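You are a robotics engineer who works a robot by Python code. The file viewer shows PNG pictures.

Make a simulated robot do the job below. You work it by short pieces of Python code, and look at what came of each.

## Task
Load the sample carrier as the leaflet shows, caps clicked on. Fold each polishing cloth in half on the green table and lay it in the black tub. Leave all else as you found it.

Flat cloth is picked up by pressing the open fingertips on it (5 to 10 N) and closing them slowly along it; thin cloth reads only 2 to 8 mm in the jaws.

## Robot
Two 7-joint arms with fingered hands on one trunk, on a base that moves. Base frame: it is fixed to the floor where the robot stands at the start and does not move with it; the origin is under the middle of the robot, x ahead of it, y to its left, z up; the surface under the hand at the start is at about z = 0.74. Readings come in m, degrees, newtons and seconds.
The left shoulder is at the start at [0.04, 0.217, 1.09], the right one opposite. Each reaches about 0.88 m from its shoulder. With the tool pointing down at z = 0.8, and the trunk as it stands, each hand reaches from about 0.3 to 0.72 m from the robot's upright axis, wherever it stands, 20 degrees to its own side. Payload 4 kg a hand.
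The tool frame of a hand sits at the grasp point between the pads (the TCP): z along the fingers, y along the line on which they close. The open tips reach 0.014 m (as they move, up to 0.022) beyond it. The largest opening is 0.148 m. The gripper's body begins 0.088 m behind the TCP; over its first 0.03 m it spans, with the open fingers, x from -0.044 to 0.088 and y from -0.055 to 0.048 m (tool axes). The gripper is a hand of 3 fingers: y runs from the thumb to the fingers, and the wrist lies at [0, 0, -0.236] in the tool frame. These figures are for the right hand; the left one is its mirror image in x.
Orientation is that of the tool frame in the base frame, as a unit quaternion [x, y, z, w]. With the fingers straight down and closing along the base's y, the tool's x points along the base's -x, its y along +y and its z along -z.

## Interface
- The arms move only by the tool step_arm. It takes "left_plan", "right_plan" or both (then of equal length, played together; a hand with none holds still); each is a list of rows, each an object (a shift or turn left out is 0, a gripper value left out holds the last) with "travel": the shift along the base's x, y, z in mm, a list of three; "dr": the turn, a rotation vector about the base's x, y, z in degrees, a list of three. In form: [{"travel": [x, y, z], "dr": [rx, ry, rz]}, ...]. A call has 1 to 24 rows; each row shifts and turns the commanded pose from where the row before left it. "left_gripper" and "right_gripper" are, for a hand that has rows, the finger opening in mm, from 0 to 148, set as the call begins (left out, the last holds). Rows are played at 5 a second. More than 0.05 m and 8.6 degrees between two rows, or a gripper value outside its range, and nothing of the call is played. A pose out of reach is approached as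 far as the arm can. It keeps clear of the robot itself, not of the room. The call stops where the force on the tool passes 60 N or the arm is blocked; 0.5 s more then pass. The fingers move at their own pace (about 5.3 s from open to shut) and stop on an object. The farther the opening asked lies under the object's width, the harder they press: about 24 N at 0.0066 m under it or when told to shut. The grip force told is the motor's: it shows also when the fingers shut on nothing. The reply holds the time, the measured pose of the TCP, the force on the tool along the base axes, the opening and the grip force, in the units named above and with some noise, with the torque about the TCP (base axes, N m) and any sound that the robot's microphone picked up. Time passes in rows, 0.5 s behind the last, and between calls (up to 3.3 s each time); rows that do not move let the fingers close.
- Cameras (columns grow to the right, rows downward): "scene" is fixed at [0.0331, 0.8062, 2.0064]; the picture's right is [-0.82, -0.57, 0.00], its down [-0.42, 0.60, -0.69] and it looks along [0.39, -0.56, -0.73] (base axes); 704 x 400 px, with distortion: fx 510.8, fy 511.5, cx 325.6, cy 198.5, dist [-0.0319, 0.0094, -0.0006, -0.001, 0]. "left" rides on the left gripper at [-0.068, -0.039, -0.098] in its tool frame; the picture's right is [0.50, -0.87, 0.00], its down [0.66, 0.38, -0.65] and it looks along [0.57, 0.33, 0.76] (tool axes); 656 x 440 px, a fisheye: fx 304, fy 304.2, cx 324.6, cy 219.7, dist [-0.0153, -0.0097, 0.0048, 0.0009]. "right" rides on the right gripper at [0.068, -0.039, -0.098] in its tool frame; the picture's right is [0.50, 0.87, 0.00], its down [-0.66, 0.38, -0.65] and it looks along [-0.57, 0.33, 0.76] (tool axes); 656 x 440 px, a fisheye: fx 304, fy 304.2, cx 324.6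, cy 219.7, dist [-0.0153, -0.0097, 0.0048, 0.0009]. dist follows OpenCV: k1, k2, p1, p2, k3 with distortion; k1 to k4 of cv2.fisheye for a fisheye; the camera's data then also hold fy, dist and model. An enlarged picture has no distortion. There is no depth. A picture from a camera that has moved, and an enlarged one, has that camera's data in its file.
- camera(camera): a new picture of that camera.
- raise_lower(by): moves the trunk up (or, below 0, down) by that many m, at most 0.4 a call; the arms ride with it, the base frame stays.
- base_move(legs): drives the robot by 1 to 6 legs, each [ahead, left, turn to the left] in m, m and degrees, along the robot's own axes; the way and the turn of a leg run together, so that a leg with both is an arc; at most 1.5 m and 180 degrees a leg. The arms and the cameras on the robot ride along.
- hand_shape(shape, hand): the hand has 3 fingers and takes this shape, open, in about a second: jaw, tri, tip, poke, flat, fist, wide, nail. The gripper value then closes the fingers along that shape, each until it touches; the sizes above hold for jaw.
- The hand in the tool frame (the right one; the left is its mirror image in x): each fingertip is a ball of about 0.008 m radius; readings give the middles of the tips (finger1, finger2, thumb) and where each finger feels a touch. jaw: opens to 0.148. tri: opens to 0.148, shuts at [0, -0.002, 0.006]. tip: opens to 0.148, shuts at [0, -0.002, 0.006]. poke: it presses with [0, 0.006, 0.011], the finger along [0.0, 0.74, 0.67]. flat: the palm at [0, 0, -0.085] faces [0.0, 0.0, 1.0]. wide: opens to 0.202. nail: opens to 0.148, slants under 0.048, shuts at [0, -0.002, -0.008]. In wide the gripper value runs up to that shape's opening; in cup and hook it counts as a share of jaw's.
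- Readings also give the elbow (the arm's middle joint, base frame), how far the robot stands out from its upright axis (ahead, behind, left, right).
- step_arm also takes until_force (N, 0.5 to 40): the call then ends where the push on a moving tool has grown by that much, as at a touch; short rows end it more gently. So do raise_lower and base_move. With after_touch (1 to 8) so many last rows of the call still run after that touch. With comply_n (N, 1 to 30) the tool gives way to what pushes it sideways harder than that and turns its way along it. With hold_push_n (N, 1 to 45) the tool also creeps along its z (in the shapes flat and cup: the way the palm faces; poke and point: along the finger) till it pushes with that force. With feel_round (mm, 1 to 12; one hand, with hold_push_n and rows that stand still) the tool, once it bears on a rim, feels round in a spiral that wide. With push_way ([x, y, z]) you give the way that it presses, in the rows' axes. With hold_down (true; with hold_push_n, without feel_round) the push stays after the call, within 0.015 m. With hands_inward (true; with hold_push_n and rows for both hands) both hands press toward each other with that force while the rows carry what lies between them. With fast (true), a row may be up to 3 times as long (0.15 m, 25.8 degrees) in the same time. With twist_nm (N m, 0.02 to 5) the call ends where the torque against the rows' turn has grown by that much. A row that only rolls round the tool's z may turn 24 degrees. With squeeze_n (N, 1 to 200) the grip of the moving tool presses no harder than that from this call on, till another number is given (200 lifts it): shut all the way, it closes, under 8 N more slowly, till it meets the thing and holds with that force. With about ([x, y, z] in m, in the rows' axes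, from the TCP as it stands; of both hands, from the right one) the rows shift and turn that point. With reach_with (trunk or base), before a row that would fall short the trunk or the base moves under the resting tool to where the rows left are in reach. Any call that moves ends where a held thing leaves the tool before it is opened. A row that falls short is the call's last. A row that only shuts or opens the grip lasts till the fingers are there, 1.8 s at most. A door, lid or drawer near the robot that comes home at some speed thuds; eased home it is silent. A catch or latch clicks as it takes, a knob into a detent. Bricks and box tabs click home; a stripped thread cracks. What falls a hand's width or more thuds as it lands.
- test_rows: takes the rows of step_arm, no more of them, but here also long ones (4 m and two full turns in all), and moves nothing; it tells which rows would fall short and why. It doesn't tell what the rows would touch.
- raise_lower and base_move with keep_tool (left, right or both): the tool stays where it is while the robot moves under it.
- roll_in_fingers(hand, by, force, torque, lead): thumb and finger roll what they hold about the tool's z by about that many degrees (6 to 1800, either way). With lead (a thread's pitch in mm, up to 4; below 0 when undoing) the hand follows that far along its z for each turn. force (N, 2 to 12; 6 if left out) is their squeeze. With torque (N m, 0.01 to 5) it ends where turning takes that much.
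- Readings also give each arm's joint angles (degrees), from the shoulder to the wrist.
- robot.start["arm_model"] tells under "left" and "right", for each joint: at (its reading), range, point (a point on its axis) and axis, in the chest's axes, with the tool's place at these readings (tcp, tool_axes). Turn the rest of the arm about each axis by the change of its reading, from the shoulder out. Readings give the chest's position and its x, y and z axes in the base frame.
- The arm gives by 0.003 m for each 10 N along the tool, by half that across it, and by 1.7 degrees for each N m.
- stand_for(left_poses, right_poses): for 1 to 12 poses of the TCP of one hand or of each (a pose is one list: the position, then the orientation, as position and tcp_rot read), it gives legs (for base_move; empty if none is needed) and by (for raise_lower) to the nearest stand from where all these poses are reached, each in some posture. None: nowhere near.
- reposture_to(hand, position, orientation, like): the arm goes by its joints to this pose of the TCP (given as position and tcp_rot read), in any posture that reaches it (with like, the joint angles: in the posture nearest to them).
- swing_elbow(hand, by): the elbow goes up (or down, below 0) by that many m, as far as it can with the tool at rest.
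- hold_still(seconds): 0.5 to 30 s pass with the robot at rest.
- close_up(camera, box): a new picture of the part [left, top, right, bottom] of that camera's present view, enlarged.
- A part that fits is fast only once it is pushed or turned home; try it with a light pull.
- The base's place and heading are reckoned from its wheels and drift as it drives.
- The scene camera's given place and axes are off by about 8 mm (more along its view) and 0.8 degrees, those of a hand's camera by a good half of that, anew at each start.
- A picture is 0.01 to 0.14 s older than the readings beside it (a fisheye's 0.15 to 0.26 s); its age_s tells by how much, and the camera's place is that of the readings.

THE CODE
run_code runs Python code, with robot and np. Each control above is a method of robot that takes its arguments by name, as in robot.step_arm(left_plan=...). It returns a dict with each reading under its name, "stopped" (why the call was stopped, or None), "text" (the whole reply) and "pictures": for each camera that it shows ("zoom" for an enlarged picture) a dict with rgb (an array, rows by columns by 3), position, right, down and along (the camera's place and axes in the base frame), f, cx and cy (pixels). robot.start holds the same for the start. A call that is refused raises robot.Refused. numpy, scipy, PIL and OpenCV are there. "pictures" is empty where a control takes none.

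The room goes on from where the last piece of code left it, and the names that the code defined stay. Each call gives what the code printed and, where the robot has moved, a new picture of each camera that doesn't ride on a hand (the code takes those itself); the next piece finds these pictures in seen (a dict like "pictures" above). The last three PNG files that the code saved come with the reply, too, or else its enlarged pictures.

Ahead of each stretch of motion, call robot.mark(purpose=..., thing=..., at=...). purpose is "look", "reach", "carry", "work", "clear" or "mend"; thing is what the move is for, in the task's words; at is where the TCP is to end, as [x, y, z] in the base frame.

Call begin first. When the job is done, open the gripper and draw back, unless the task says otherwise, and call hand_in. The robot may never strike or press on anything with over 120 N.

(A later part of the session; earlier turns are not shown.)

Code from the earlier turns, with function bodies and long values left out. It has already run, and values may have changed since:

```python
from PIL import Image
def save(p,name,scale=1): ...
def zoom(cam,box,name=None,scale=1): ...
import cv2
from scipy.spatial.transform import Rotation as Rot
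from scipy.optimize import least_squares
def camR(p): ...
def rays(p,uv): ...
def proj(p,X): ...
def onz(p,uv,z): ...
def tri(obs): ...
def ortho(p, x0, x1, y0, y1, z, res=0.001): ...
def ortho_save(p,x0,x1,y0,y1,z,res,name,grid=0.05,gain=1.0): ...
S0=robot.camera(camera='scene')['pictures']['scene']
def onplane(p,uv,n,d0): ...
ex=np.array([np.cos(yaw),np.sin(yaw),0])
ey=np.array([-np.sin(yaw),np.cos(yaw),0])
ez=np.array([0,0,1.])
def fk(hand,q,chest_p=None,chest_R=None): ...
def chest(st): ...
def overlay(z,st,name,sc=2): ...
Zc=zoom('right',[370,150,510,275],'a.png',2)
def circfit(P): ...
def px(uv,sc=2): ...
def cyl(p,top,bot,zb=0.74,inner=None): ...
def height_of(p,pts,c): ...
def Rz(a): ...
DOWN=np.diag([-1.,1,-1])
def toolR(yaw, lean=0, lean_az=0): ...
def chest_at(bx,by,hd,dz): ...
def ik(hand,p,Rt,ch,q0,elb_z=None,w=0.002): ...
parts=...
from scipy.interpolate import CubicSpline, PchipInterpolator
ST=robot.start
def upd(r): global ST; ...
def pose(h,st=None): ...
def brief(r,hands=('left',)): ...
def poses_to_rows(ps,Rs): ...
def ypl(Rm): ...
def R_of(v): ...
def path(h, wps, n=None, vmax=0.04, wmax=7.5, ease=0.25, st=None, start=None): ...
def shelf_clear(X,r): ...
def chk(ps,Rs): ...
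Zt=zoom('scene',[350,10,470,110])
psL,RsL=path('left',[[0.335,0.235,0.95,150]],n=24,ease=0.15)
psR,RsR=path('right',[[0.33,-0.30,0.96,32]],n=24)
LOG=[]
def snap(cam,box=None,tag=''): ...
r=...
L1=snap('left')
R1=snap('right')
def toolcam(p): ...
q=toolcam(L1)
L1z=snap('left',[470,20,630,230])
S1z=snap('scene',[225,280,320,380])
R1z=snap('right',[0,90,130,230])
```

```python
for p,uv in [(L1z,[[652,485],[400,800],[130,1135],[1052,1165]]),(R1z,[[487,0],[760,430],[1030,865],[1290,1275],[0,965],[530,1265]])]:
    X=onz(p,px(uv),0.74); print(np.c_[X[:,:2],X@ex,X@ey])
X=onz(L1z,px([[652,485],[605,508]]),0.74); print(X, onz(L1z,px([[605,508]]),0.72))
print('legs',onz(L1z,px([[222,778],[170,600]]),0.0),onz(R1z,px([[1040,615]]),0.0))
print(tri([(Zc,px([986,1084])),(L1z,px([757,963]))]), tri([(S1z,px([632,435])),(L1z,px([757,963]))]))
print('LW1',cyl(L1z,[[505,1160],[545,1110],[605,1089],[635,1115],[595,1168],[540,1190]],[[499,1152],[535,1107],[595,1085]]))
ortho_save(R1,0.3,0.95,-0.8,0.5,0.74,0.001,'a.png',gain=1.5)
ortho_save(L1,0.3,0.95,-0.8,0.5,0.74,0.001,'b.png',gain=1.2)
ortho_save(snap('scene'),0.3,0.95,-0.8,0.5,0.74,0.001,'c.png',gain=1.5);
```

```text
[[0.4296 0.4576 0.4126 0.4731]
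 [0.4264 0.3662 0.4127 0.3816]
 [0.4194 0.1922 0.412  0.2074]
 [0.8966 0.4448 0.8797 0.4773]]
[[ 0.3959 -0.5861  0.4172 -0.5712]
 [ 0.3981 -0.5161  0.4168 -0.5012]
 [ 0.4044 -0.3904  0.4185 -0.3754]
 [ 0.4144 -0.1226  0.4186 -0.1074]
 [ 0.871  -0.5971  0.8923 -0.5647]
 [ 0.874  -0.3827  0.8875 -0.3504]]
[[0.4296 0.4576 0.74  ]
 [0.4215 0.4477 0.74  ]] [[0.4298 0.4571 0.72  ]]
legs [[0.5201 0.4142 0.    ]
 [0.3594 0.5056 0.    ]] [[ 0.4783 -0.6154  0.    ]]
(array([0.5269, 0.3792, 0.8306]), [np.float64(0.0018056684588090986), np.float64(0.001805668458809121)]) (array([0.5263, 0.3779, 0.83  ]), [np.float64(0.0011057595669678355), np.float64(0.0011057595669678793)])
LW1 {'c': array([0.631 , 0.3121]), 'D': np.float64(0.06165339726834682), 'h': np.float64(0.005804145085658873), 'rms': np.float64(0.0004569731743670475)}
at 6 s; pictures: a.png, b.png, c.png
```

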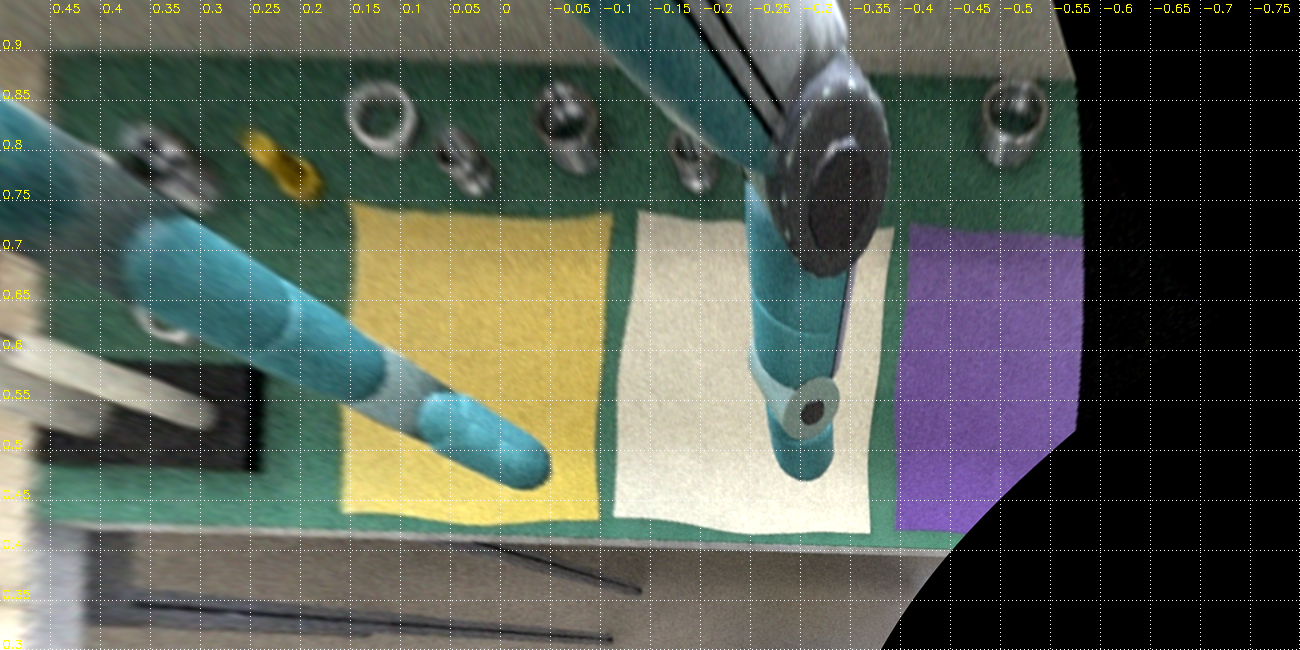

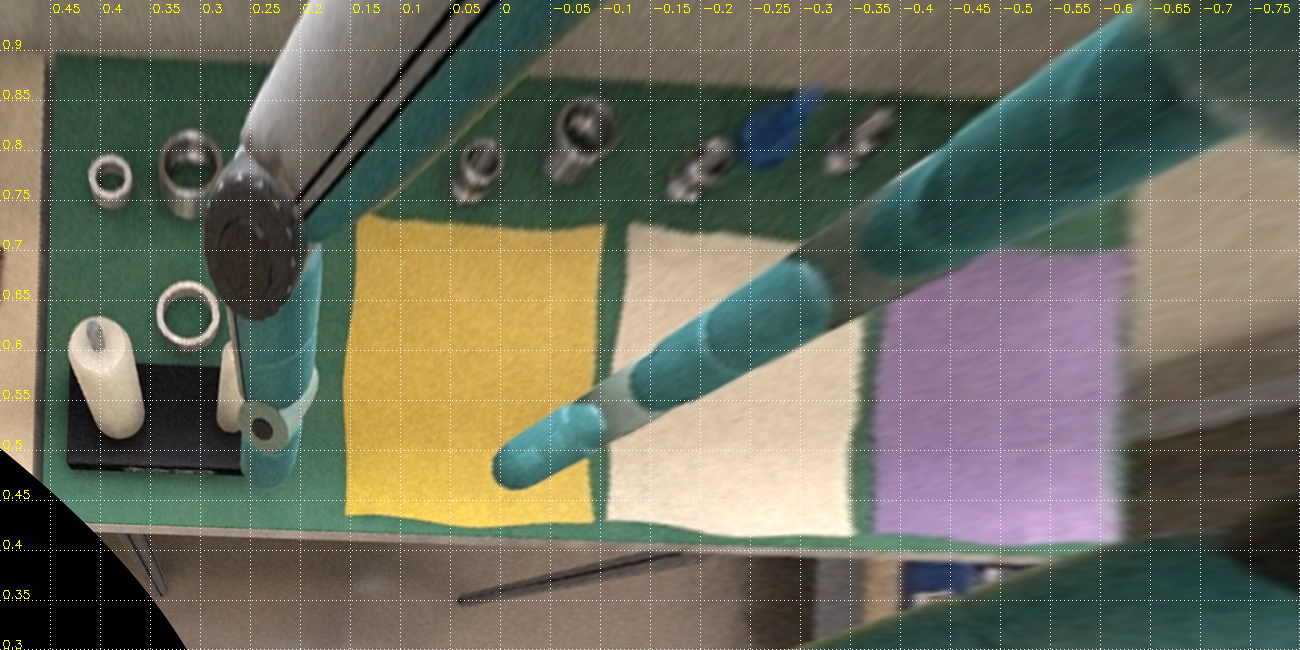

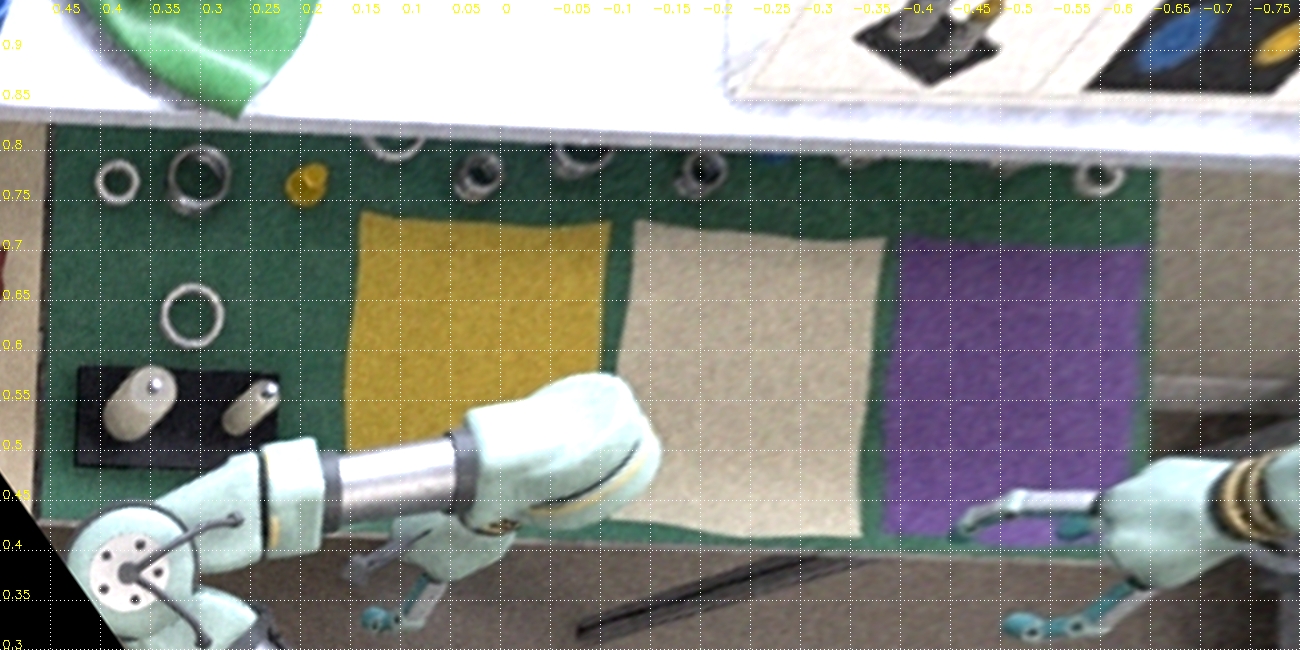

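```python
def leg_to(x,y,hd):
    bx,by,bh=ST['robot x, y, heading']; dth=hd-bh
    d=Rz(-(bh+dth/2))@np.array([x-bx,y-by,0]); k=1.0 if abs(dth)<1e-3 else np.radians(dth/2)/np.sin(np.radians(dth/2))
    return [round(float(d[0]*k),4),round(float(d[1]*k),4),round(float(dth),2)]
def T2B(xp,yp): return (xp*ex+yp*ey)[:2]
robot.mark(purpose='reach',thing='large steel ring for the sample carrier',at=[0.507,0.15,0.84])
r=upd(robot.raise_lower(by=-0.11)); brief(r,())
lg=leg_to(*T2B(0.166,-0.065),-2.1); print(lg)
r=upd(robot.base_move(legs=[lg])); brief(r,('left','right'))
L2=snap('left'); save(L2,'a.png',2); R2=snap('right'); save(R2,'b.png',2)
```

```text
t 8.1 stopped: None | base [0.0006, -0.0016, 0.3] chest z 0.9821
[0.164, -0.0669, -2.4]
t 10.0 stopped: None | base [0.1592, -0.0675, -1.9] chest z 0.9821
   left_position [0.5032, 0.1498, 0.8405]
   left_tcp_rot [0.96, -0.279, -0.001, 0.001]
   left_contact_force [-0.6, -0.3, 0.3]
   left_torque [0.04, -0.09, 0.0]
   left_width 0.0862
   left_grip_force 0.1
   left_shape jaw
   left_fingertips [[-0.0435, 0.0251, 0.0055], [0.0442, 0.025, 0.0062], [-0.0003, -0.0513, 0.0059]]
   left_joint angles [85.2, 52.6, -60.6, 136.2, -127.8, 141.0, 90.9]
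   left_elbow [0.462, 0.409, 0.977]
   right_position [0.4769, -0.3852, 0.8499]
   right_tcp_rot [-0.258, 0.966, 0.004, 0.0]
   right_contact_force [0.3, 0.1, 0.2]
   right_torque [-0.03, 0.04, 0.01]
   right_width 0.0862
   right_grip_force 0.0
   right_shape jaw
   right_fingertips [[0.044, 0.0245, 0.0071], [-0.0434, 0.0246, 0.0064], [0.0001, -0.0507, 0.006]]
   right_joint angles [105.2, 68.0, -83.9, 134.1, -115.1, 124.4, 82.5]
   right_elbow [0.336, -0.622, 1.029]
at 10 s; pictures: scene, a.png, b.png
```

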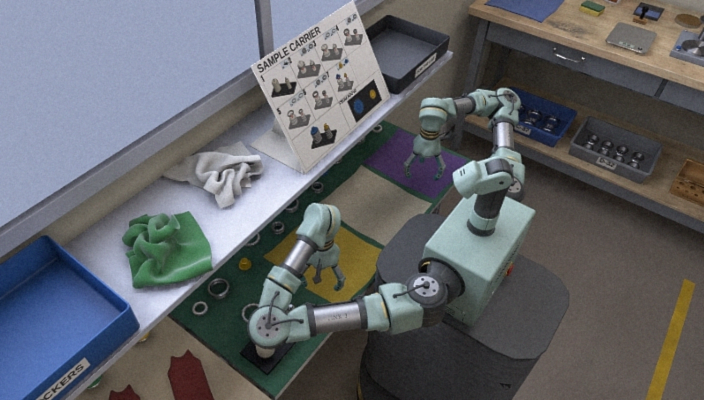

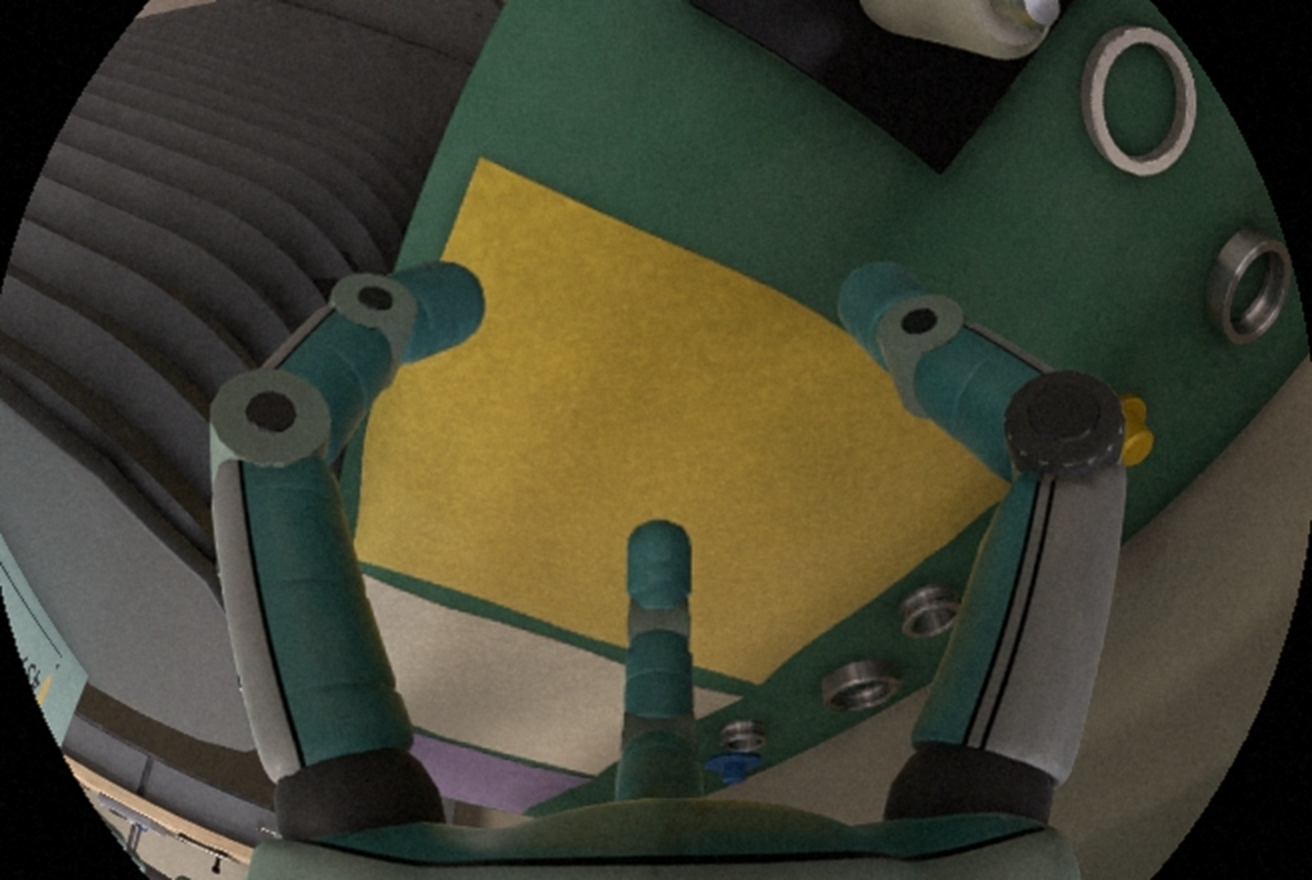

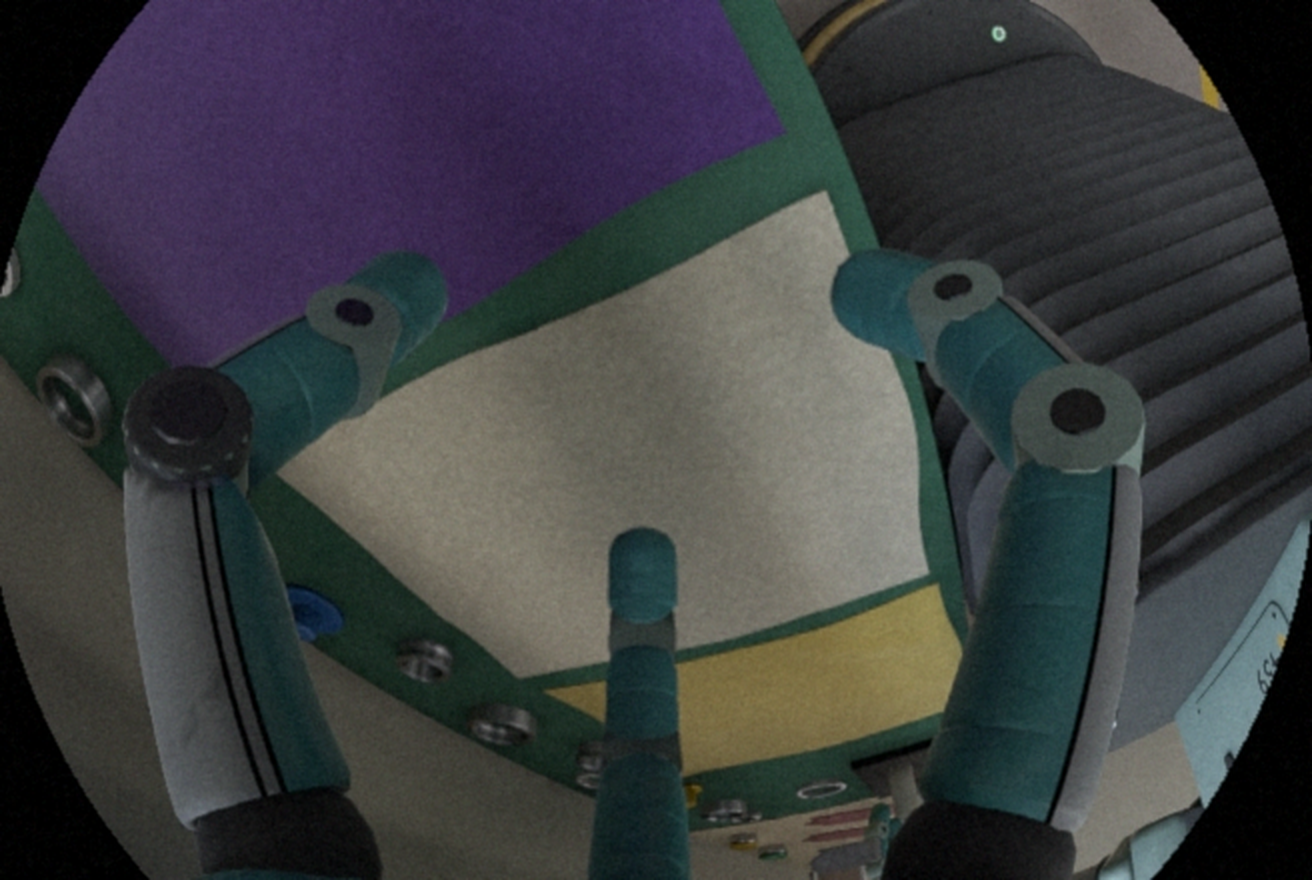

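```python
from scipy.ndimage import gaussian_filter, map_coordinates
ZT=0.74
CAL={'left':np.zeros(6),'right':np.zeros(6)}   # camera-frame correction: rotation vector (rad), shift (m)
def cal(p,v=None):
    if p.get('cam') not in CAL: return p
    v=CAL[p['cam']] if v is None else v
    q=dict(p); Rm=camR(p); Rn=Rm@Rot.from_rotvec(v[:3]).as_matrix()
    q['position']=np.array(p['position'])+Rm@v[3:]; q['right'],q['down'],q['along']=Rn.T; q['cam']=None
    return q
FISH={'left':L2,'right':R2}
def look(cam,X,rad,tag=''):
    f=dict(robot.camera(camera=cam)['pictures'][cam]); X=np.array(X,float)
    d=X-f['position']; d/=np.linalg.norm(d); a=np.cross(d,[0.3,0.2,0.9]); a/=np.linalg.norm(a); b=np.cross(d,a)
    t=np.linspace(0,2*np.pi,16); uv=proj(f,X+rad*(np.outer(np.cos(t),a)+np.outer(np.sin(t),b)))
    H,W=f['rgb'].shape[:2]
    l,t_,r_,b_=uv[:,0].min(),uv[:,1].min(),uv[:,0].max(),uv[:,1].max()
    box=[int(np.clip(l,0,W-20)),int(np.clip(t_,0,H-20)),int(np.clip(r_,20,W)),int(np.clip(b_,20,H))]
    return snap(cam,box,tag)
# profiles: (radius, height, side, sign): sign +1 when the thing lies inside the circle
MOD={'LS':[(0.031,0.0155,'far',1),(0.031,0.0005,'near',1),(0.0248,0.0155,'innear',-1),(0.0248,0.0005,'infar',-1)],
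     'SS':[(0.0212,0.0155,'far',1),(0.0212,0.0005,'near',1),(0.015,0.0155,'innear',-1),(0.015,0.0005,'infar',-1)],
     'LW':[(0.031,0.007,'far',1),(0.031,0.0,'near',1),(0.0248,0.007,'innear',-1),(0.0248,0.0,'infar',-1)],
     'SW':[(0.0212,0.007,'far',1),(0.0212,0.0,'near',1),(0.0149,0.007,'innear',-1),(0.0149,0.0,'infar',-1)],
     'YC':[(0.019,0.0,'near',1),(0.019,0.0035,'side',1)],
     'BC':[(0.029,0.0,'near',1),(0.029,0.0035,'side',1)]}
def samples(q,c,mod,n=72):
    t=np.linspace(0,2*np.pi,n,endpoint=False); U=np.c_[np.cos(t),np.sin(t),0*t]
    v=np.array(q['position'])-c; vh=v[:2]/np.linalg.norm(v[:2]); cs=U[:,:2]@vh; out=[]
    for i,(r,h,side,sg) in enumerate(mod):
        m={'far':cs<-0.1,'near':cs>0.1,'all':cs>-2,'side':(cs<-0.1)&(cs>-0.7),'innear':cs>0,'infar':cs<0}[side]
        if side in('innear','infar'):
            H=abs(mod[2][1]-mod[3][1]); k=H*np.linalg.norm(v[:2])/v[2]/(2*r); m=m&(np.abs(cs)>k+0.12)
        for u in U[m]: out.append((i,r,h,sg,*u))
    return np.array(out)
def fit_part(p,kind,c0,zb=None,search=0.008,feat=None,draw=None,mod=None,minstep=None):
    q=cal(p); zb=ZT if zb is None else zb; mod=mod or MOD[kind]; c=np.array([c0[0],c0[1],zb],float)
    im=np.asarray(p['rgb']).astype(float); sc=np.linalg.norm(np.diff(proj(q,[c,c+0.001*np.array(q['right'])]),axis=0))
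    sm=gaussian_filter(im,(max(0.8,0.25*sc),)*2+(0,))
    if feat is None:
        ch=sm/(sm.sum(2,keepdims=True)+6)
        F=(ch[...,0]-ch[...,1]) if kind!='BC' else (ch[...,2]-ch[...,1])
    else: F=feat(sm)
    def geo(c,S):
        X=c+S[:,1:2]*S[:,4:7]+np.outer(S[:,2],ez); uv=proj(q,X)
        T=proj(q,X+1e-4*np.c_[-S[:,5],S[:,4],0*S[:,4]])-uv; N=np.c_[T[:,1],-T[:,0]]; N/=np.linalg.norm(N,axis=1)[:,None]
        N*=np.sign((N*(proj(q,X+1e-4*S[:,4:7])-uv)).sum(1))[:,None]
        return uv,N
    at=lambda uv: map_coordinates(F,[uv[...,1],uv[...,0]],order=1,mode='nearest')
    step=lambda d,sg: np.where(sg==0,np.abs(d),d*sg)
    S=samples(q,c,mod); w=max(1.2,0.6*sc)
    if search>0:
        best=(-1e9,c); g=np.arange(-search,search+1e-9,0.001)
        for dx in g:
            for dy in g:
                cc=c+[dx,dy,0]; uv,N=geo(cc,S); s=step(at(uv-1.7*w*N)-at(uv+1.7*w*N),S[:,3]).mean()
                if s>best[0]: best=(s,cc)
        c=best[1]
    for rng in (1.6,1.0):
        S=samples(q,c,mod,120); uv,N=geo(c,S); k=np.linspace(-rng*sc,rng*sc,33)
        P=uv[:,None]+k[None,:,None]*N[:,None]; D=step(at(P-w*0.7*N[:,None])-at(P+w*0.7*N[:,None]),S[:,3:4])
        j=D.argmax(1); st_=D.max(1); H,W=F.shape
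        ok=(j>0)&(j<32)&(st_>0.4*np.percentile(st_,70))&(uv[:,0]>3)&(uv[:,0]<W-4)&(uv[:,1]>3)&(uv[:,1]<H-4)
        E=P[np.arange(len(j)),j][ok]; So=S[ok]
        def res(v):
            uv,N=geo(np.r_[v,zb],So); return ((E-uv)*N).sum(1)/sc
        s=least_squares(res,c[:2],loss='cauchy',f_scale=0.3,x_scale=0.001); c=np.r_[s.x,zb]
    good=np.abs(s.fun)<0.8
    out=dict(c=c[:2],n=int(good.sum()),of=len(S),rms=float(np.sqrt(np.mean(s.fun[good]**2))),E=E[good],S=So[good],p=p,kind=kind,sc=sc)
    if draw:
        K=2; v=np.array(Image.fromarray(np.clip(im*1.5,0,255).astype(np.uint8)).resize((im.shape[1]*K,im.shape[0]*K),Image.LANCZOS)).copy()
        for u in geo(c,S)[0]: cv2.circle(v,tuple(np.round((u+.5)*K-.5).astype(int).tolist()),1,(255,0,0),-1)
        for u in E[good]: cv2.circle(v,tuple(np.round((u+.5)*K-.5).astype(int).tolist()),1,(255,255,0),-1)
        Image.fromarray(v).save(draw)
    return out
def show(name,f): print(name,f['c'],'n',f['n'],'/',f['of'],'rms %.2f'%f['rms'])
OBS=[]
for nm,dr in [('LS1','a.png'),('LW1','b.png'),('SS1',None),('LS2','c.png')]:
    p=look('left',[*parts[nm],0.747],0.04,nm); f=fit_part(p,nm[:2],parts[nm],draw=dr,search=0.014); f['name']=nm; f['stand']=1; OBS.append(f); show(nm,f)
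for nm in ['LS1','LW1','SW1']:
    f=fit_part(L1z,nm[:2],parts[nm]); f['name']=nm; f['stand']=0; OBS.append(f); show(nm+' before',f)
```

```text
LS1 [0.7612 0.3046] n 154 / 184 rms 0.37
LW1 [0.6297 0.3081] n 208 / 212 rms 0.32
SS1 [0.7647 0.0312] n 71 / 112 rms 0.35
LS2 [ 0.7944 -0.0698] n 104 / 162 rms 0.39
LS1 before [0.7646 0.3092] n 101 / 184 rms 0.39
LW1 before [0.6316 0.3125] n 109 / 212 rms 0.29
SW1 before [0.7656 0.3881] n 102 / 192 rms 0.30
at 10 s; pictures: a.png, b.png, c.png
```

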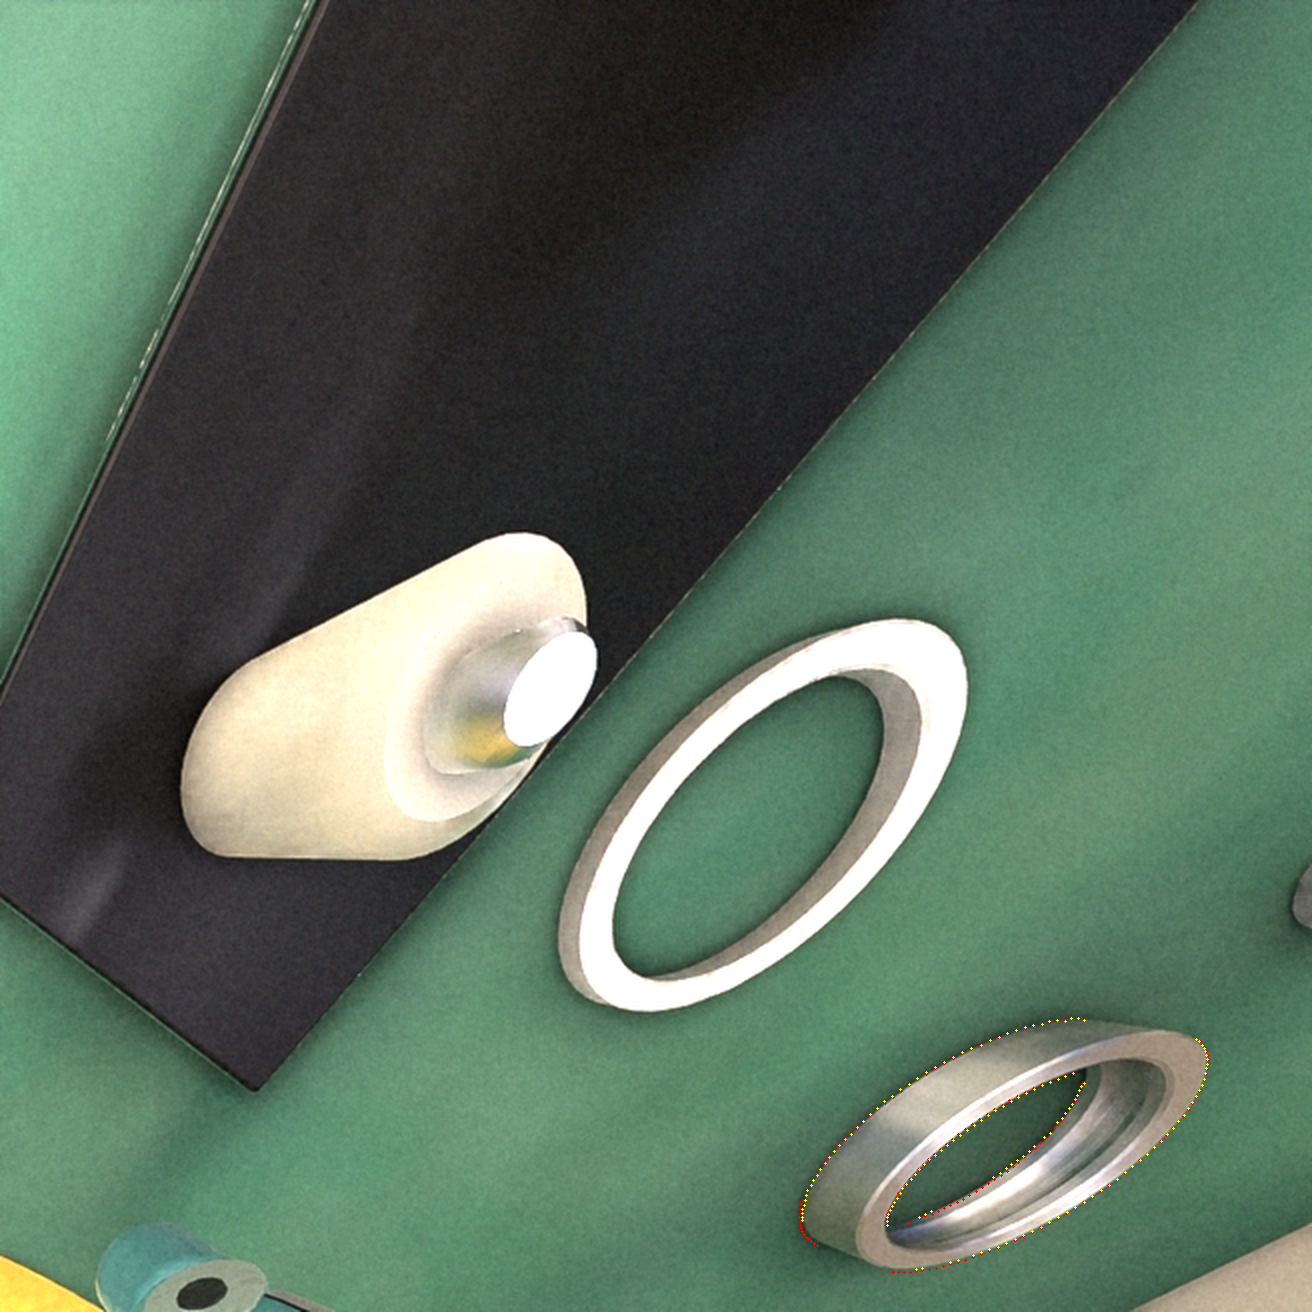

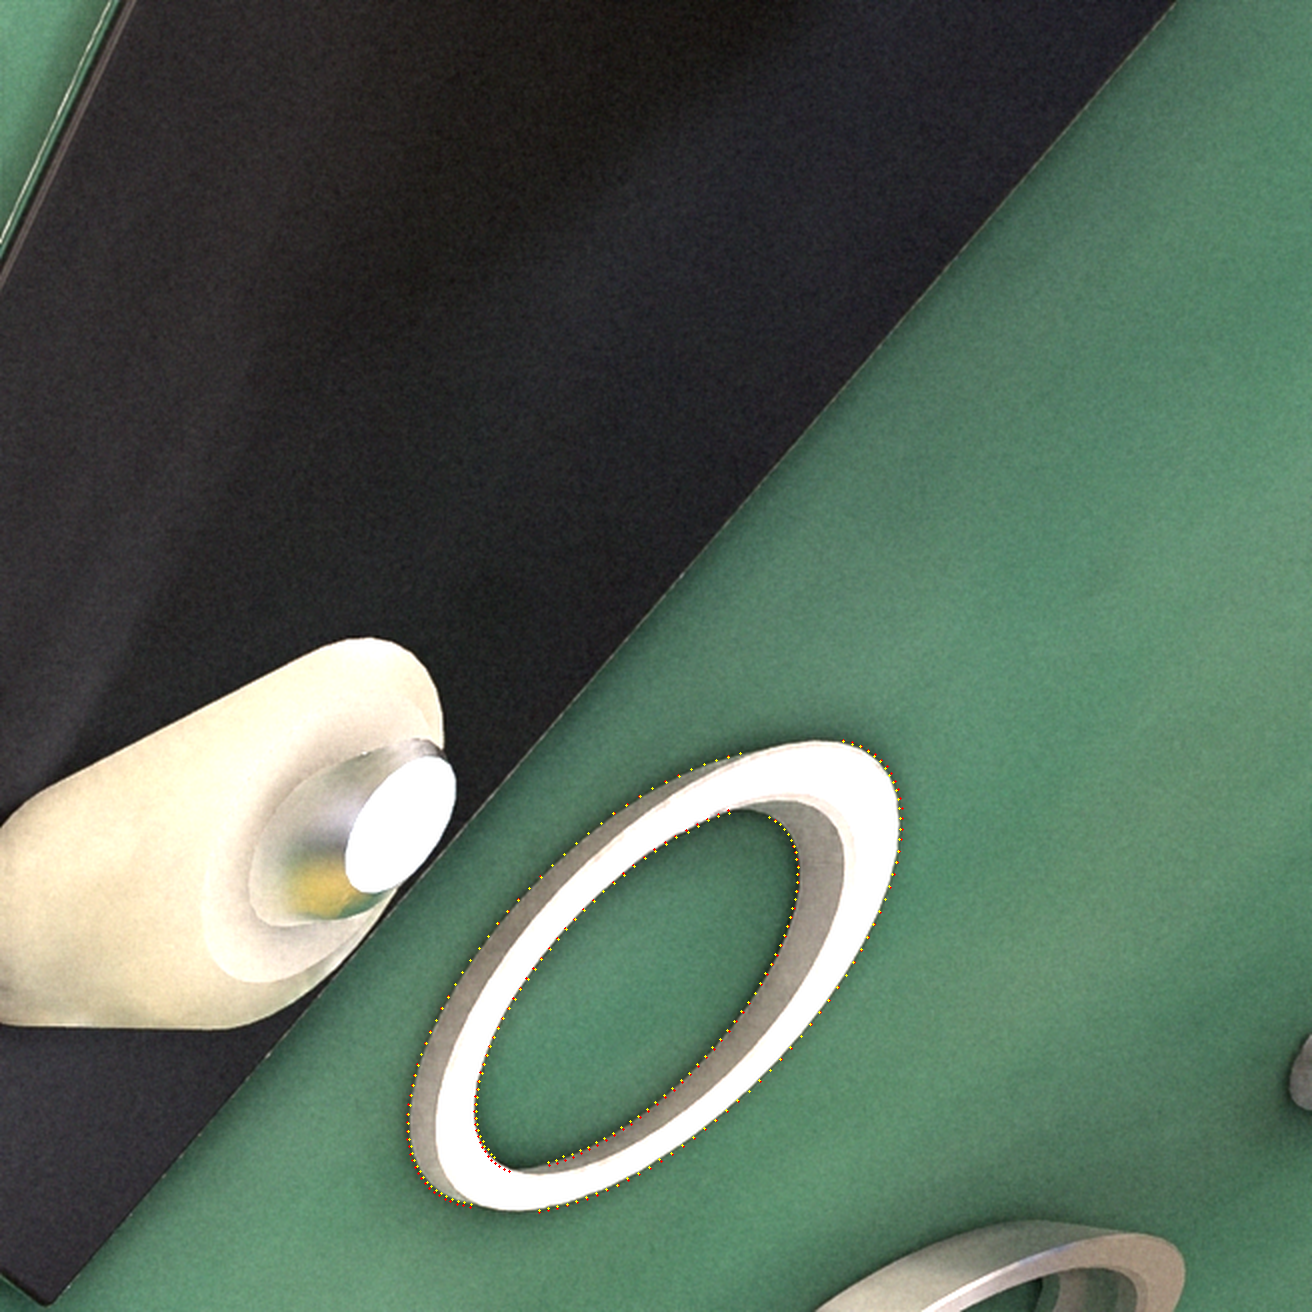

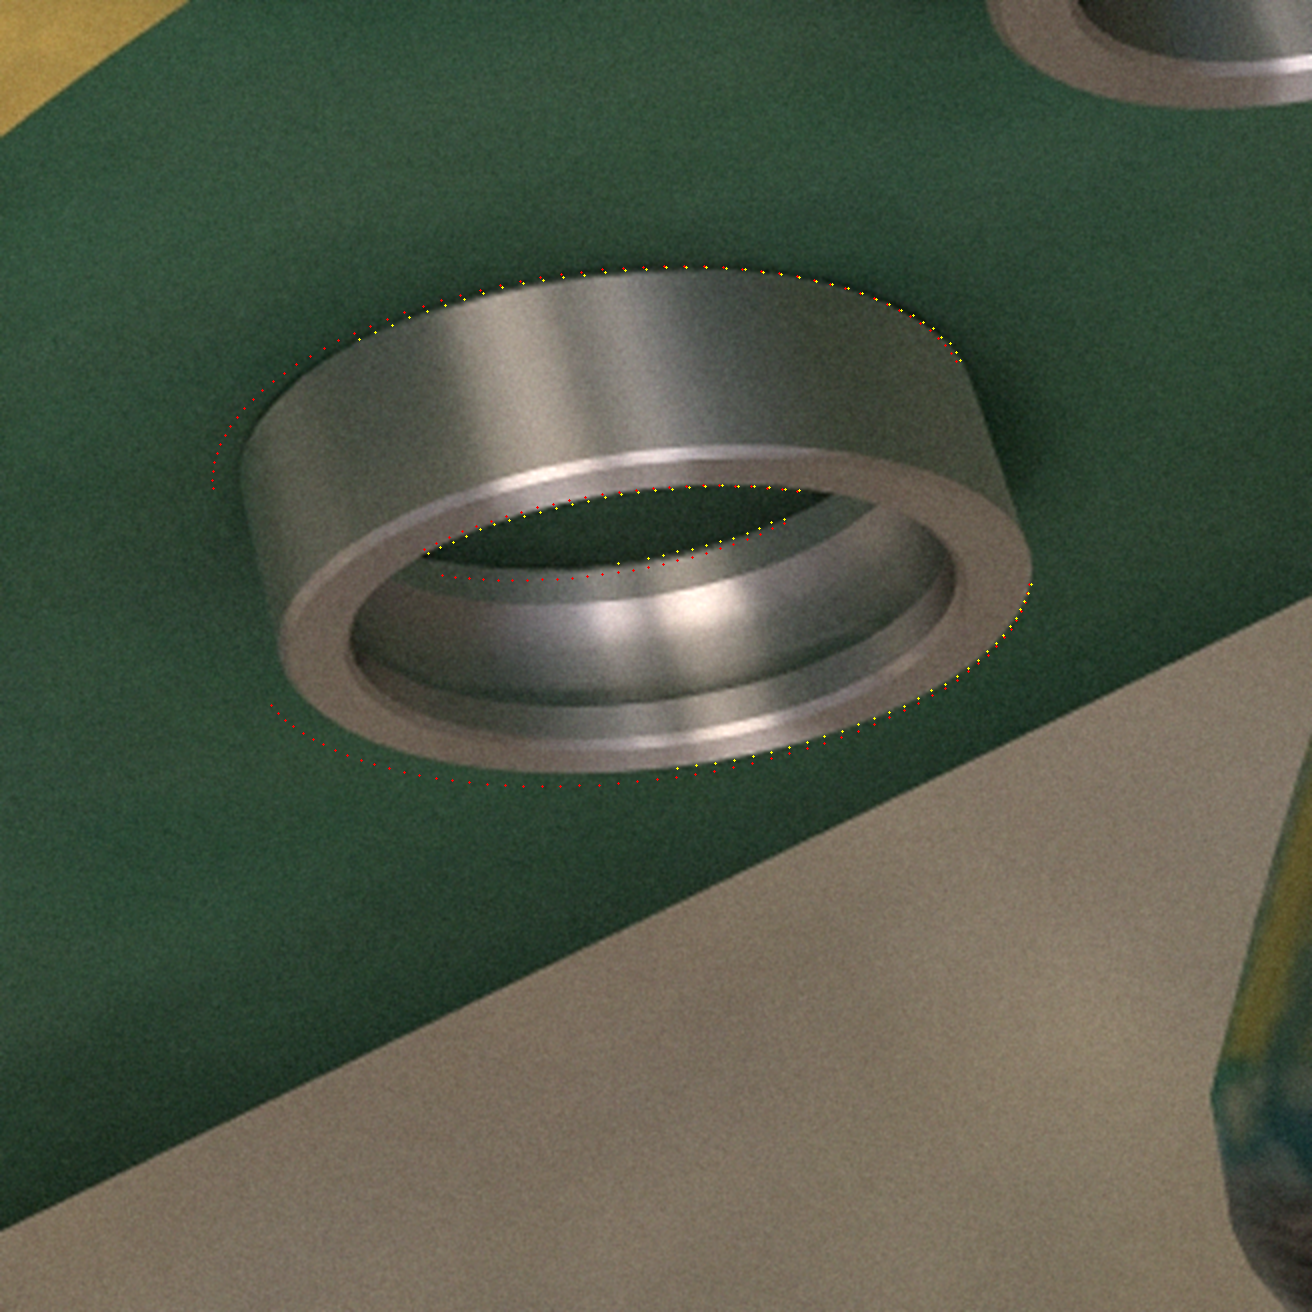

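```python
def go(h,wps,grip=None,n=None,vmax=0.04,wmax=7.5,ease=0.25,minclear=0.008,extra=None,**kw):
    ps,Rs=path(h,wps,n=n,vmax=vmax,wmax=wmax,ease=ease); c=chk(ps,Rs)
    assert c>=minclear,('shelf clearance',c)
    rows=poses_to_rows(ps,Rs)+(extra or []); a={h+'_plan':rows}
    t=robot.test_rows(**a)['text']; assert t.startswith('every row is in reach'),t
    if grip is not None: a[h+'_gripper']=grip
    r=upd(robot.step_arm(**a,**kw)); print('rows',len(rows),'clear %.3f'%c); return r
def short(r,h='left'):
    ex_=[l for l in r['text'].split('\n') if not l.startswith(('clock','left_','right_','trunk travel','robot x','stands out','chest ','left joints allow','right joints allow'))]
    print('t',r['clock'],'stop',r['stopped'],'| p',r[h+'_position'],'ypl',ypl(pose(h,r)[1]).round(1),'F',r[h+'_contact_force'],'w',r[h+'_width'],'g',r[h+'_grip_force'],'| elbow',r[h+'_elbow'],'q',r[h+'_joint angles'],'chest z',r['chest position'][2],ex_)
robot.mark(purpose='reach',thing='large steel ring',at=[0.763,0.305,0.783])
r=go('left',[[0.545,0.155,0.795,148],[0.63,0.20,0.783,148],[0.763,0.305,0.783,148]],vmax=0.03); short(r)
for nm,dr in [('LS1','a.png'),('YC','b.png'),('LW2',None),('SS1',None),('LS2',None)]:
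    p=look('left',[*parts[nm],0.747],0.04,nm); f=fit_part(p,nm[:2],parts[nm],draw=dr,search=0.012); f['name']=nm; f['stand']=1; OBS.append(f); show(nm,f)
save(snap('left'),'c.png',2)
```

```text
rows 15 clear 0.013
t 14.4 stop None | p [0.763, 0.3051, 0.7832] ypl [148.   -0.1  -0.1] F [0.2, -0.4, 0.2] w 0.0862 g 0.1 | elbow [0.492, 0.376, 0.985] q [89.4, 46.3, -80.5, 65.4, -135.9, 121.3, 37.5] chest z 0.9821 []
LS1 [0.7644 0.3066] n 123 / 212 rms 0.40
YC [0.7622 0.1983] n 83 / 83 rms 0.31
LW2 [0.8173 0.1133] n 130 / 200 rms 0.42
SS1 [0.769  0.0372] n 65 / 112 rms 0.37
LS2 [ 0.795  -0.0703] n 39 / 114 rms 0.44
at 14 s; pictures: scene, a.png, b.png, c.png
```

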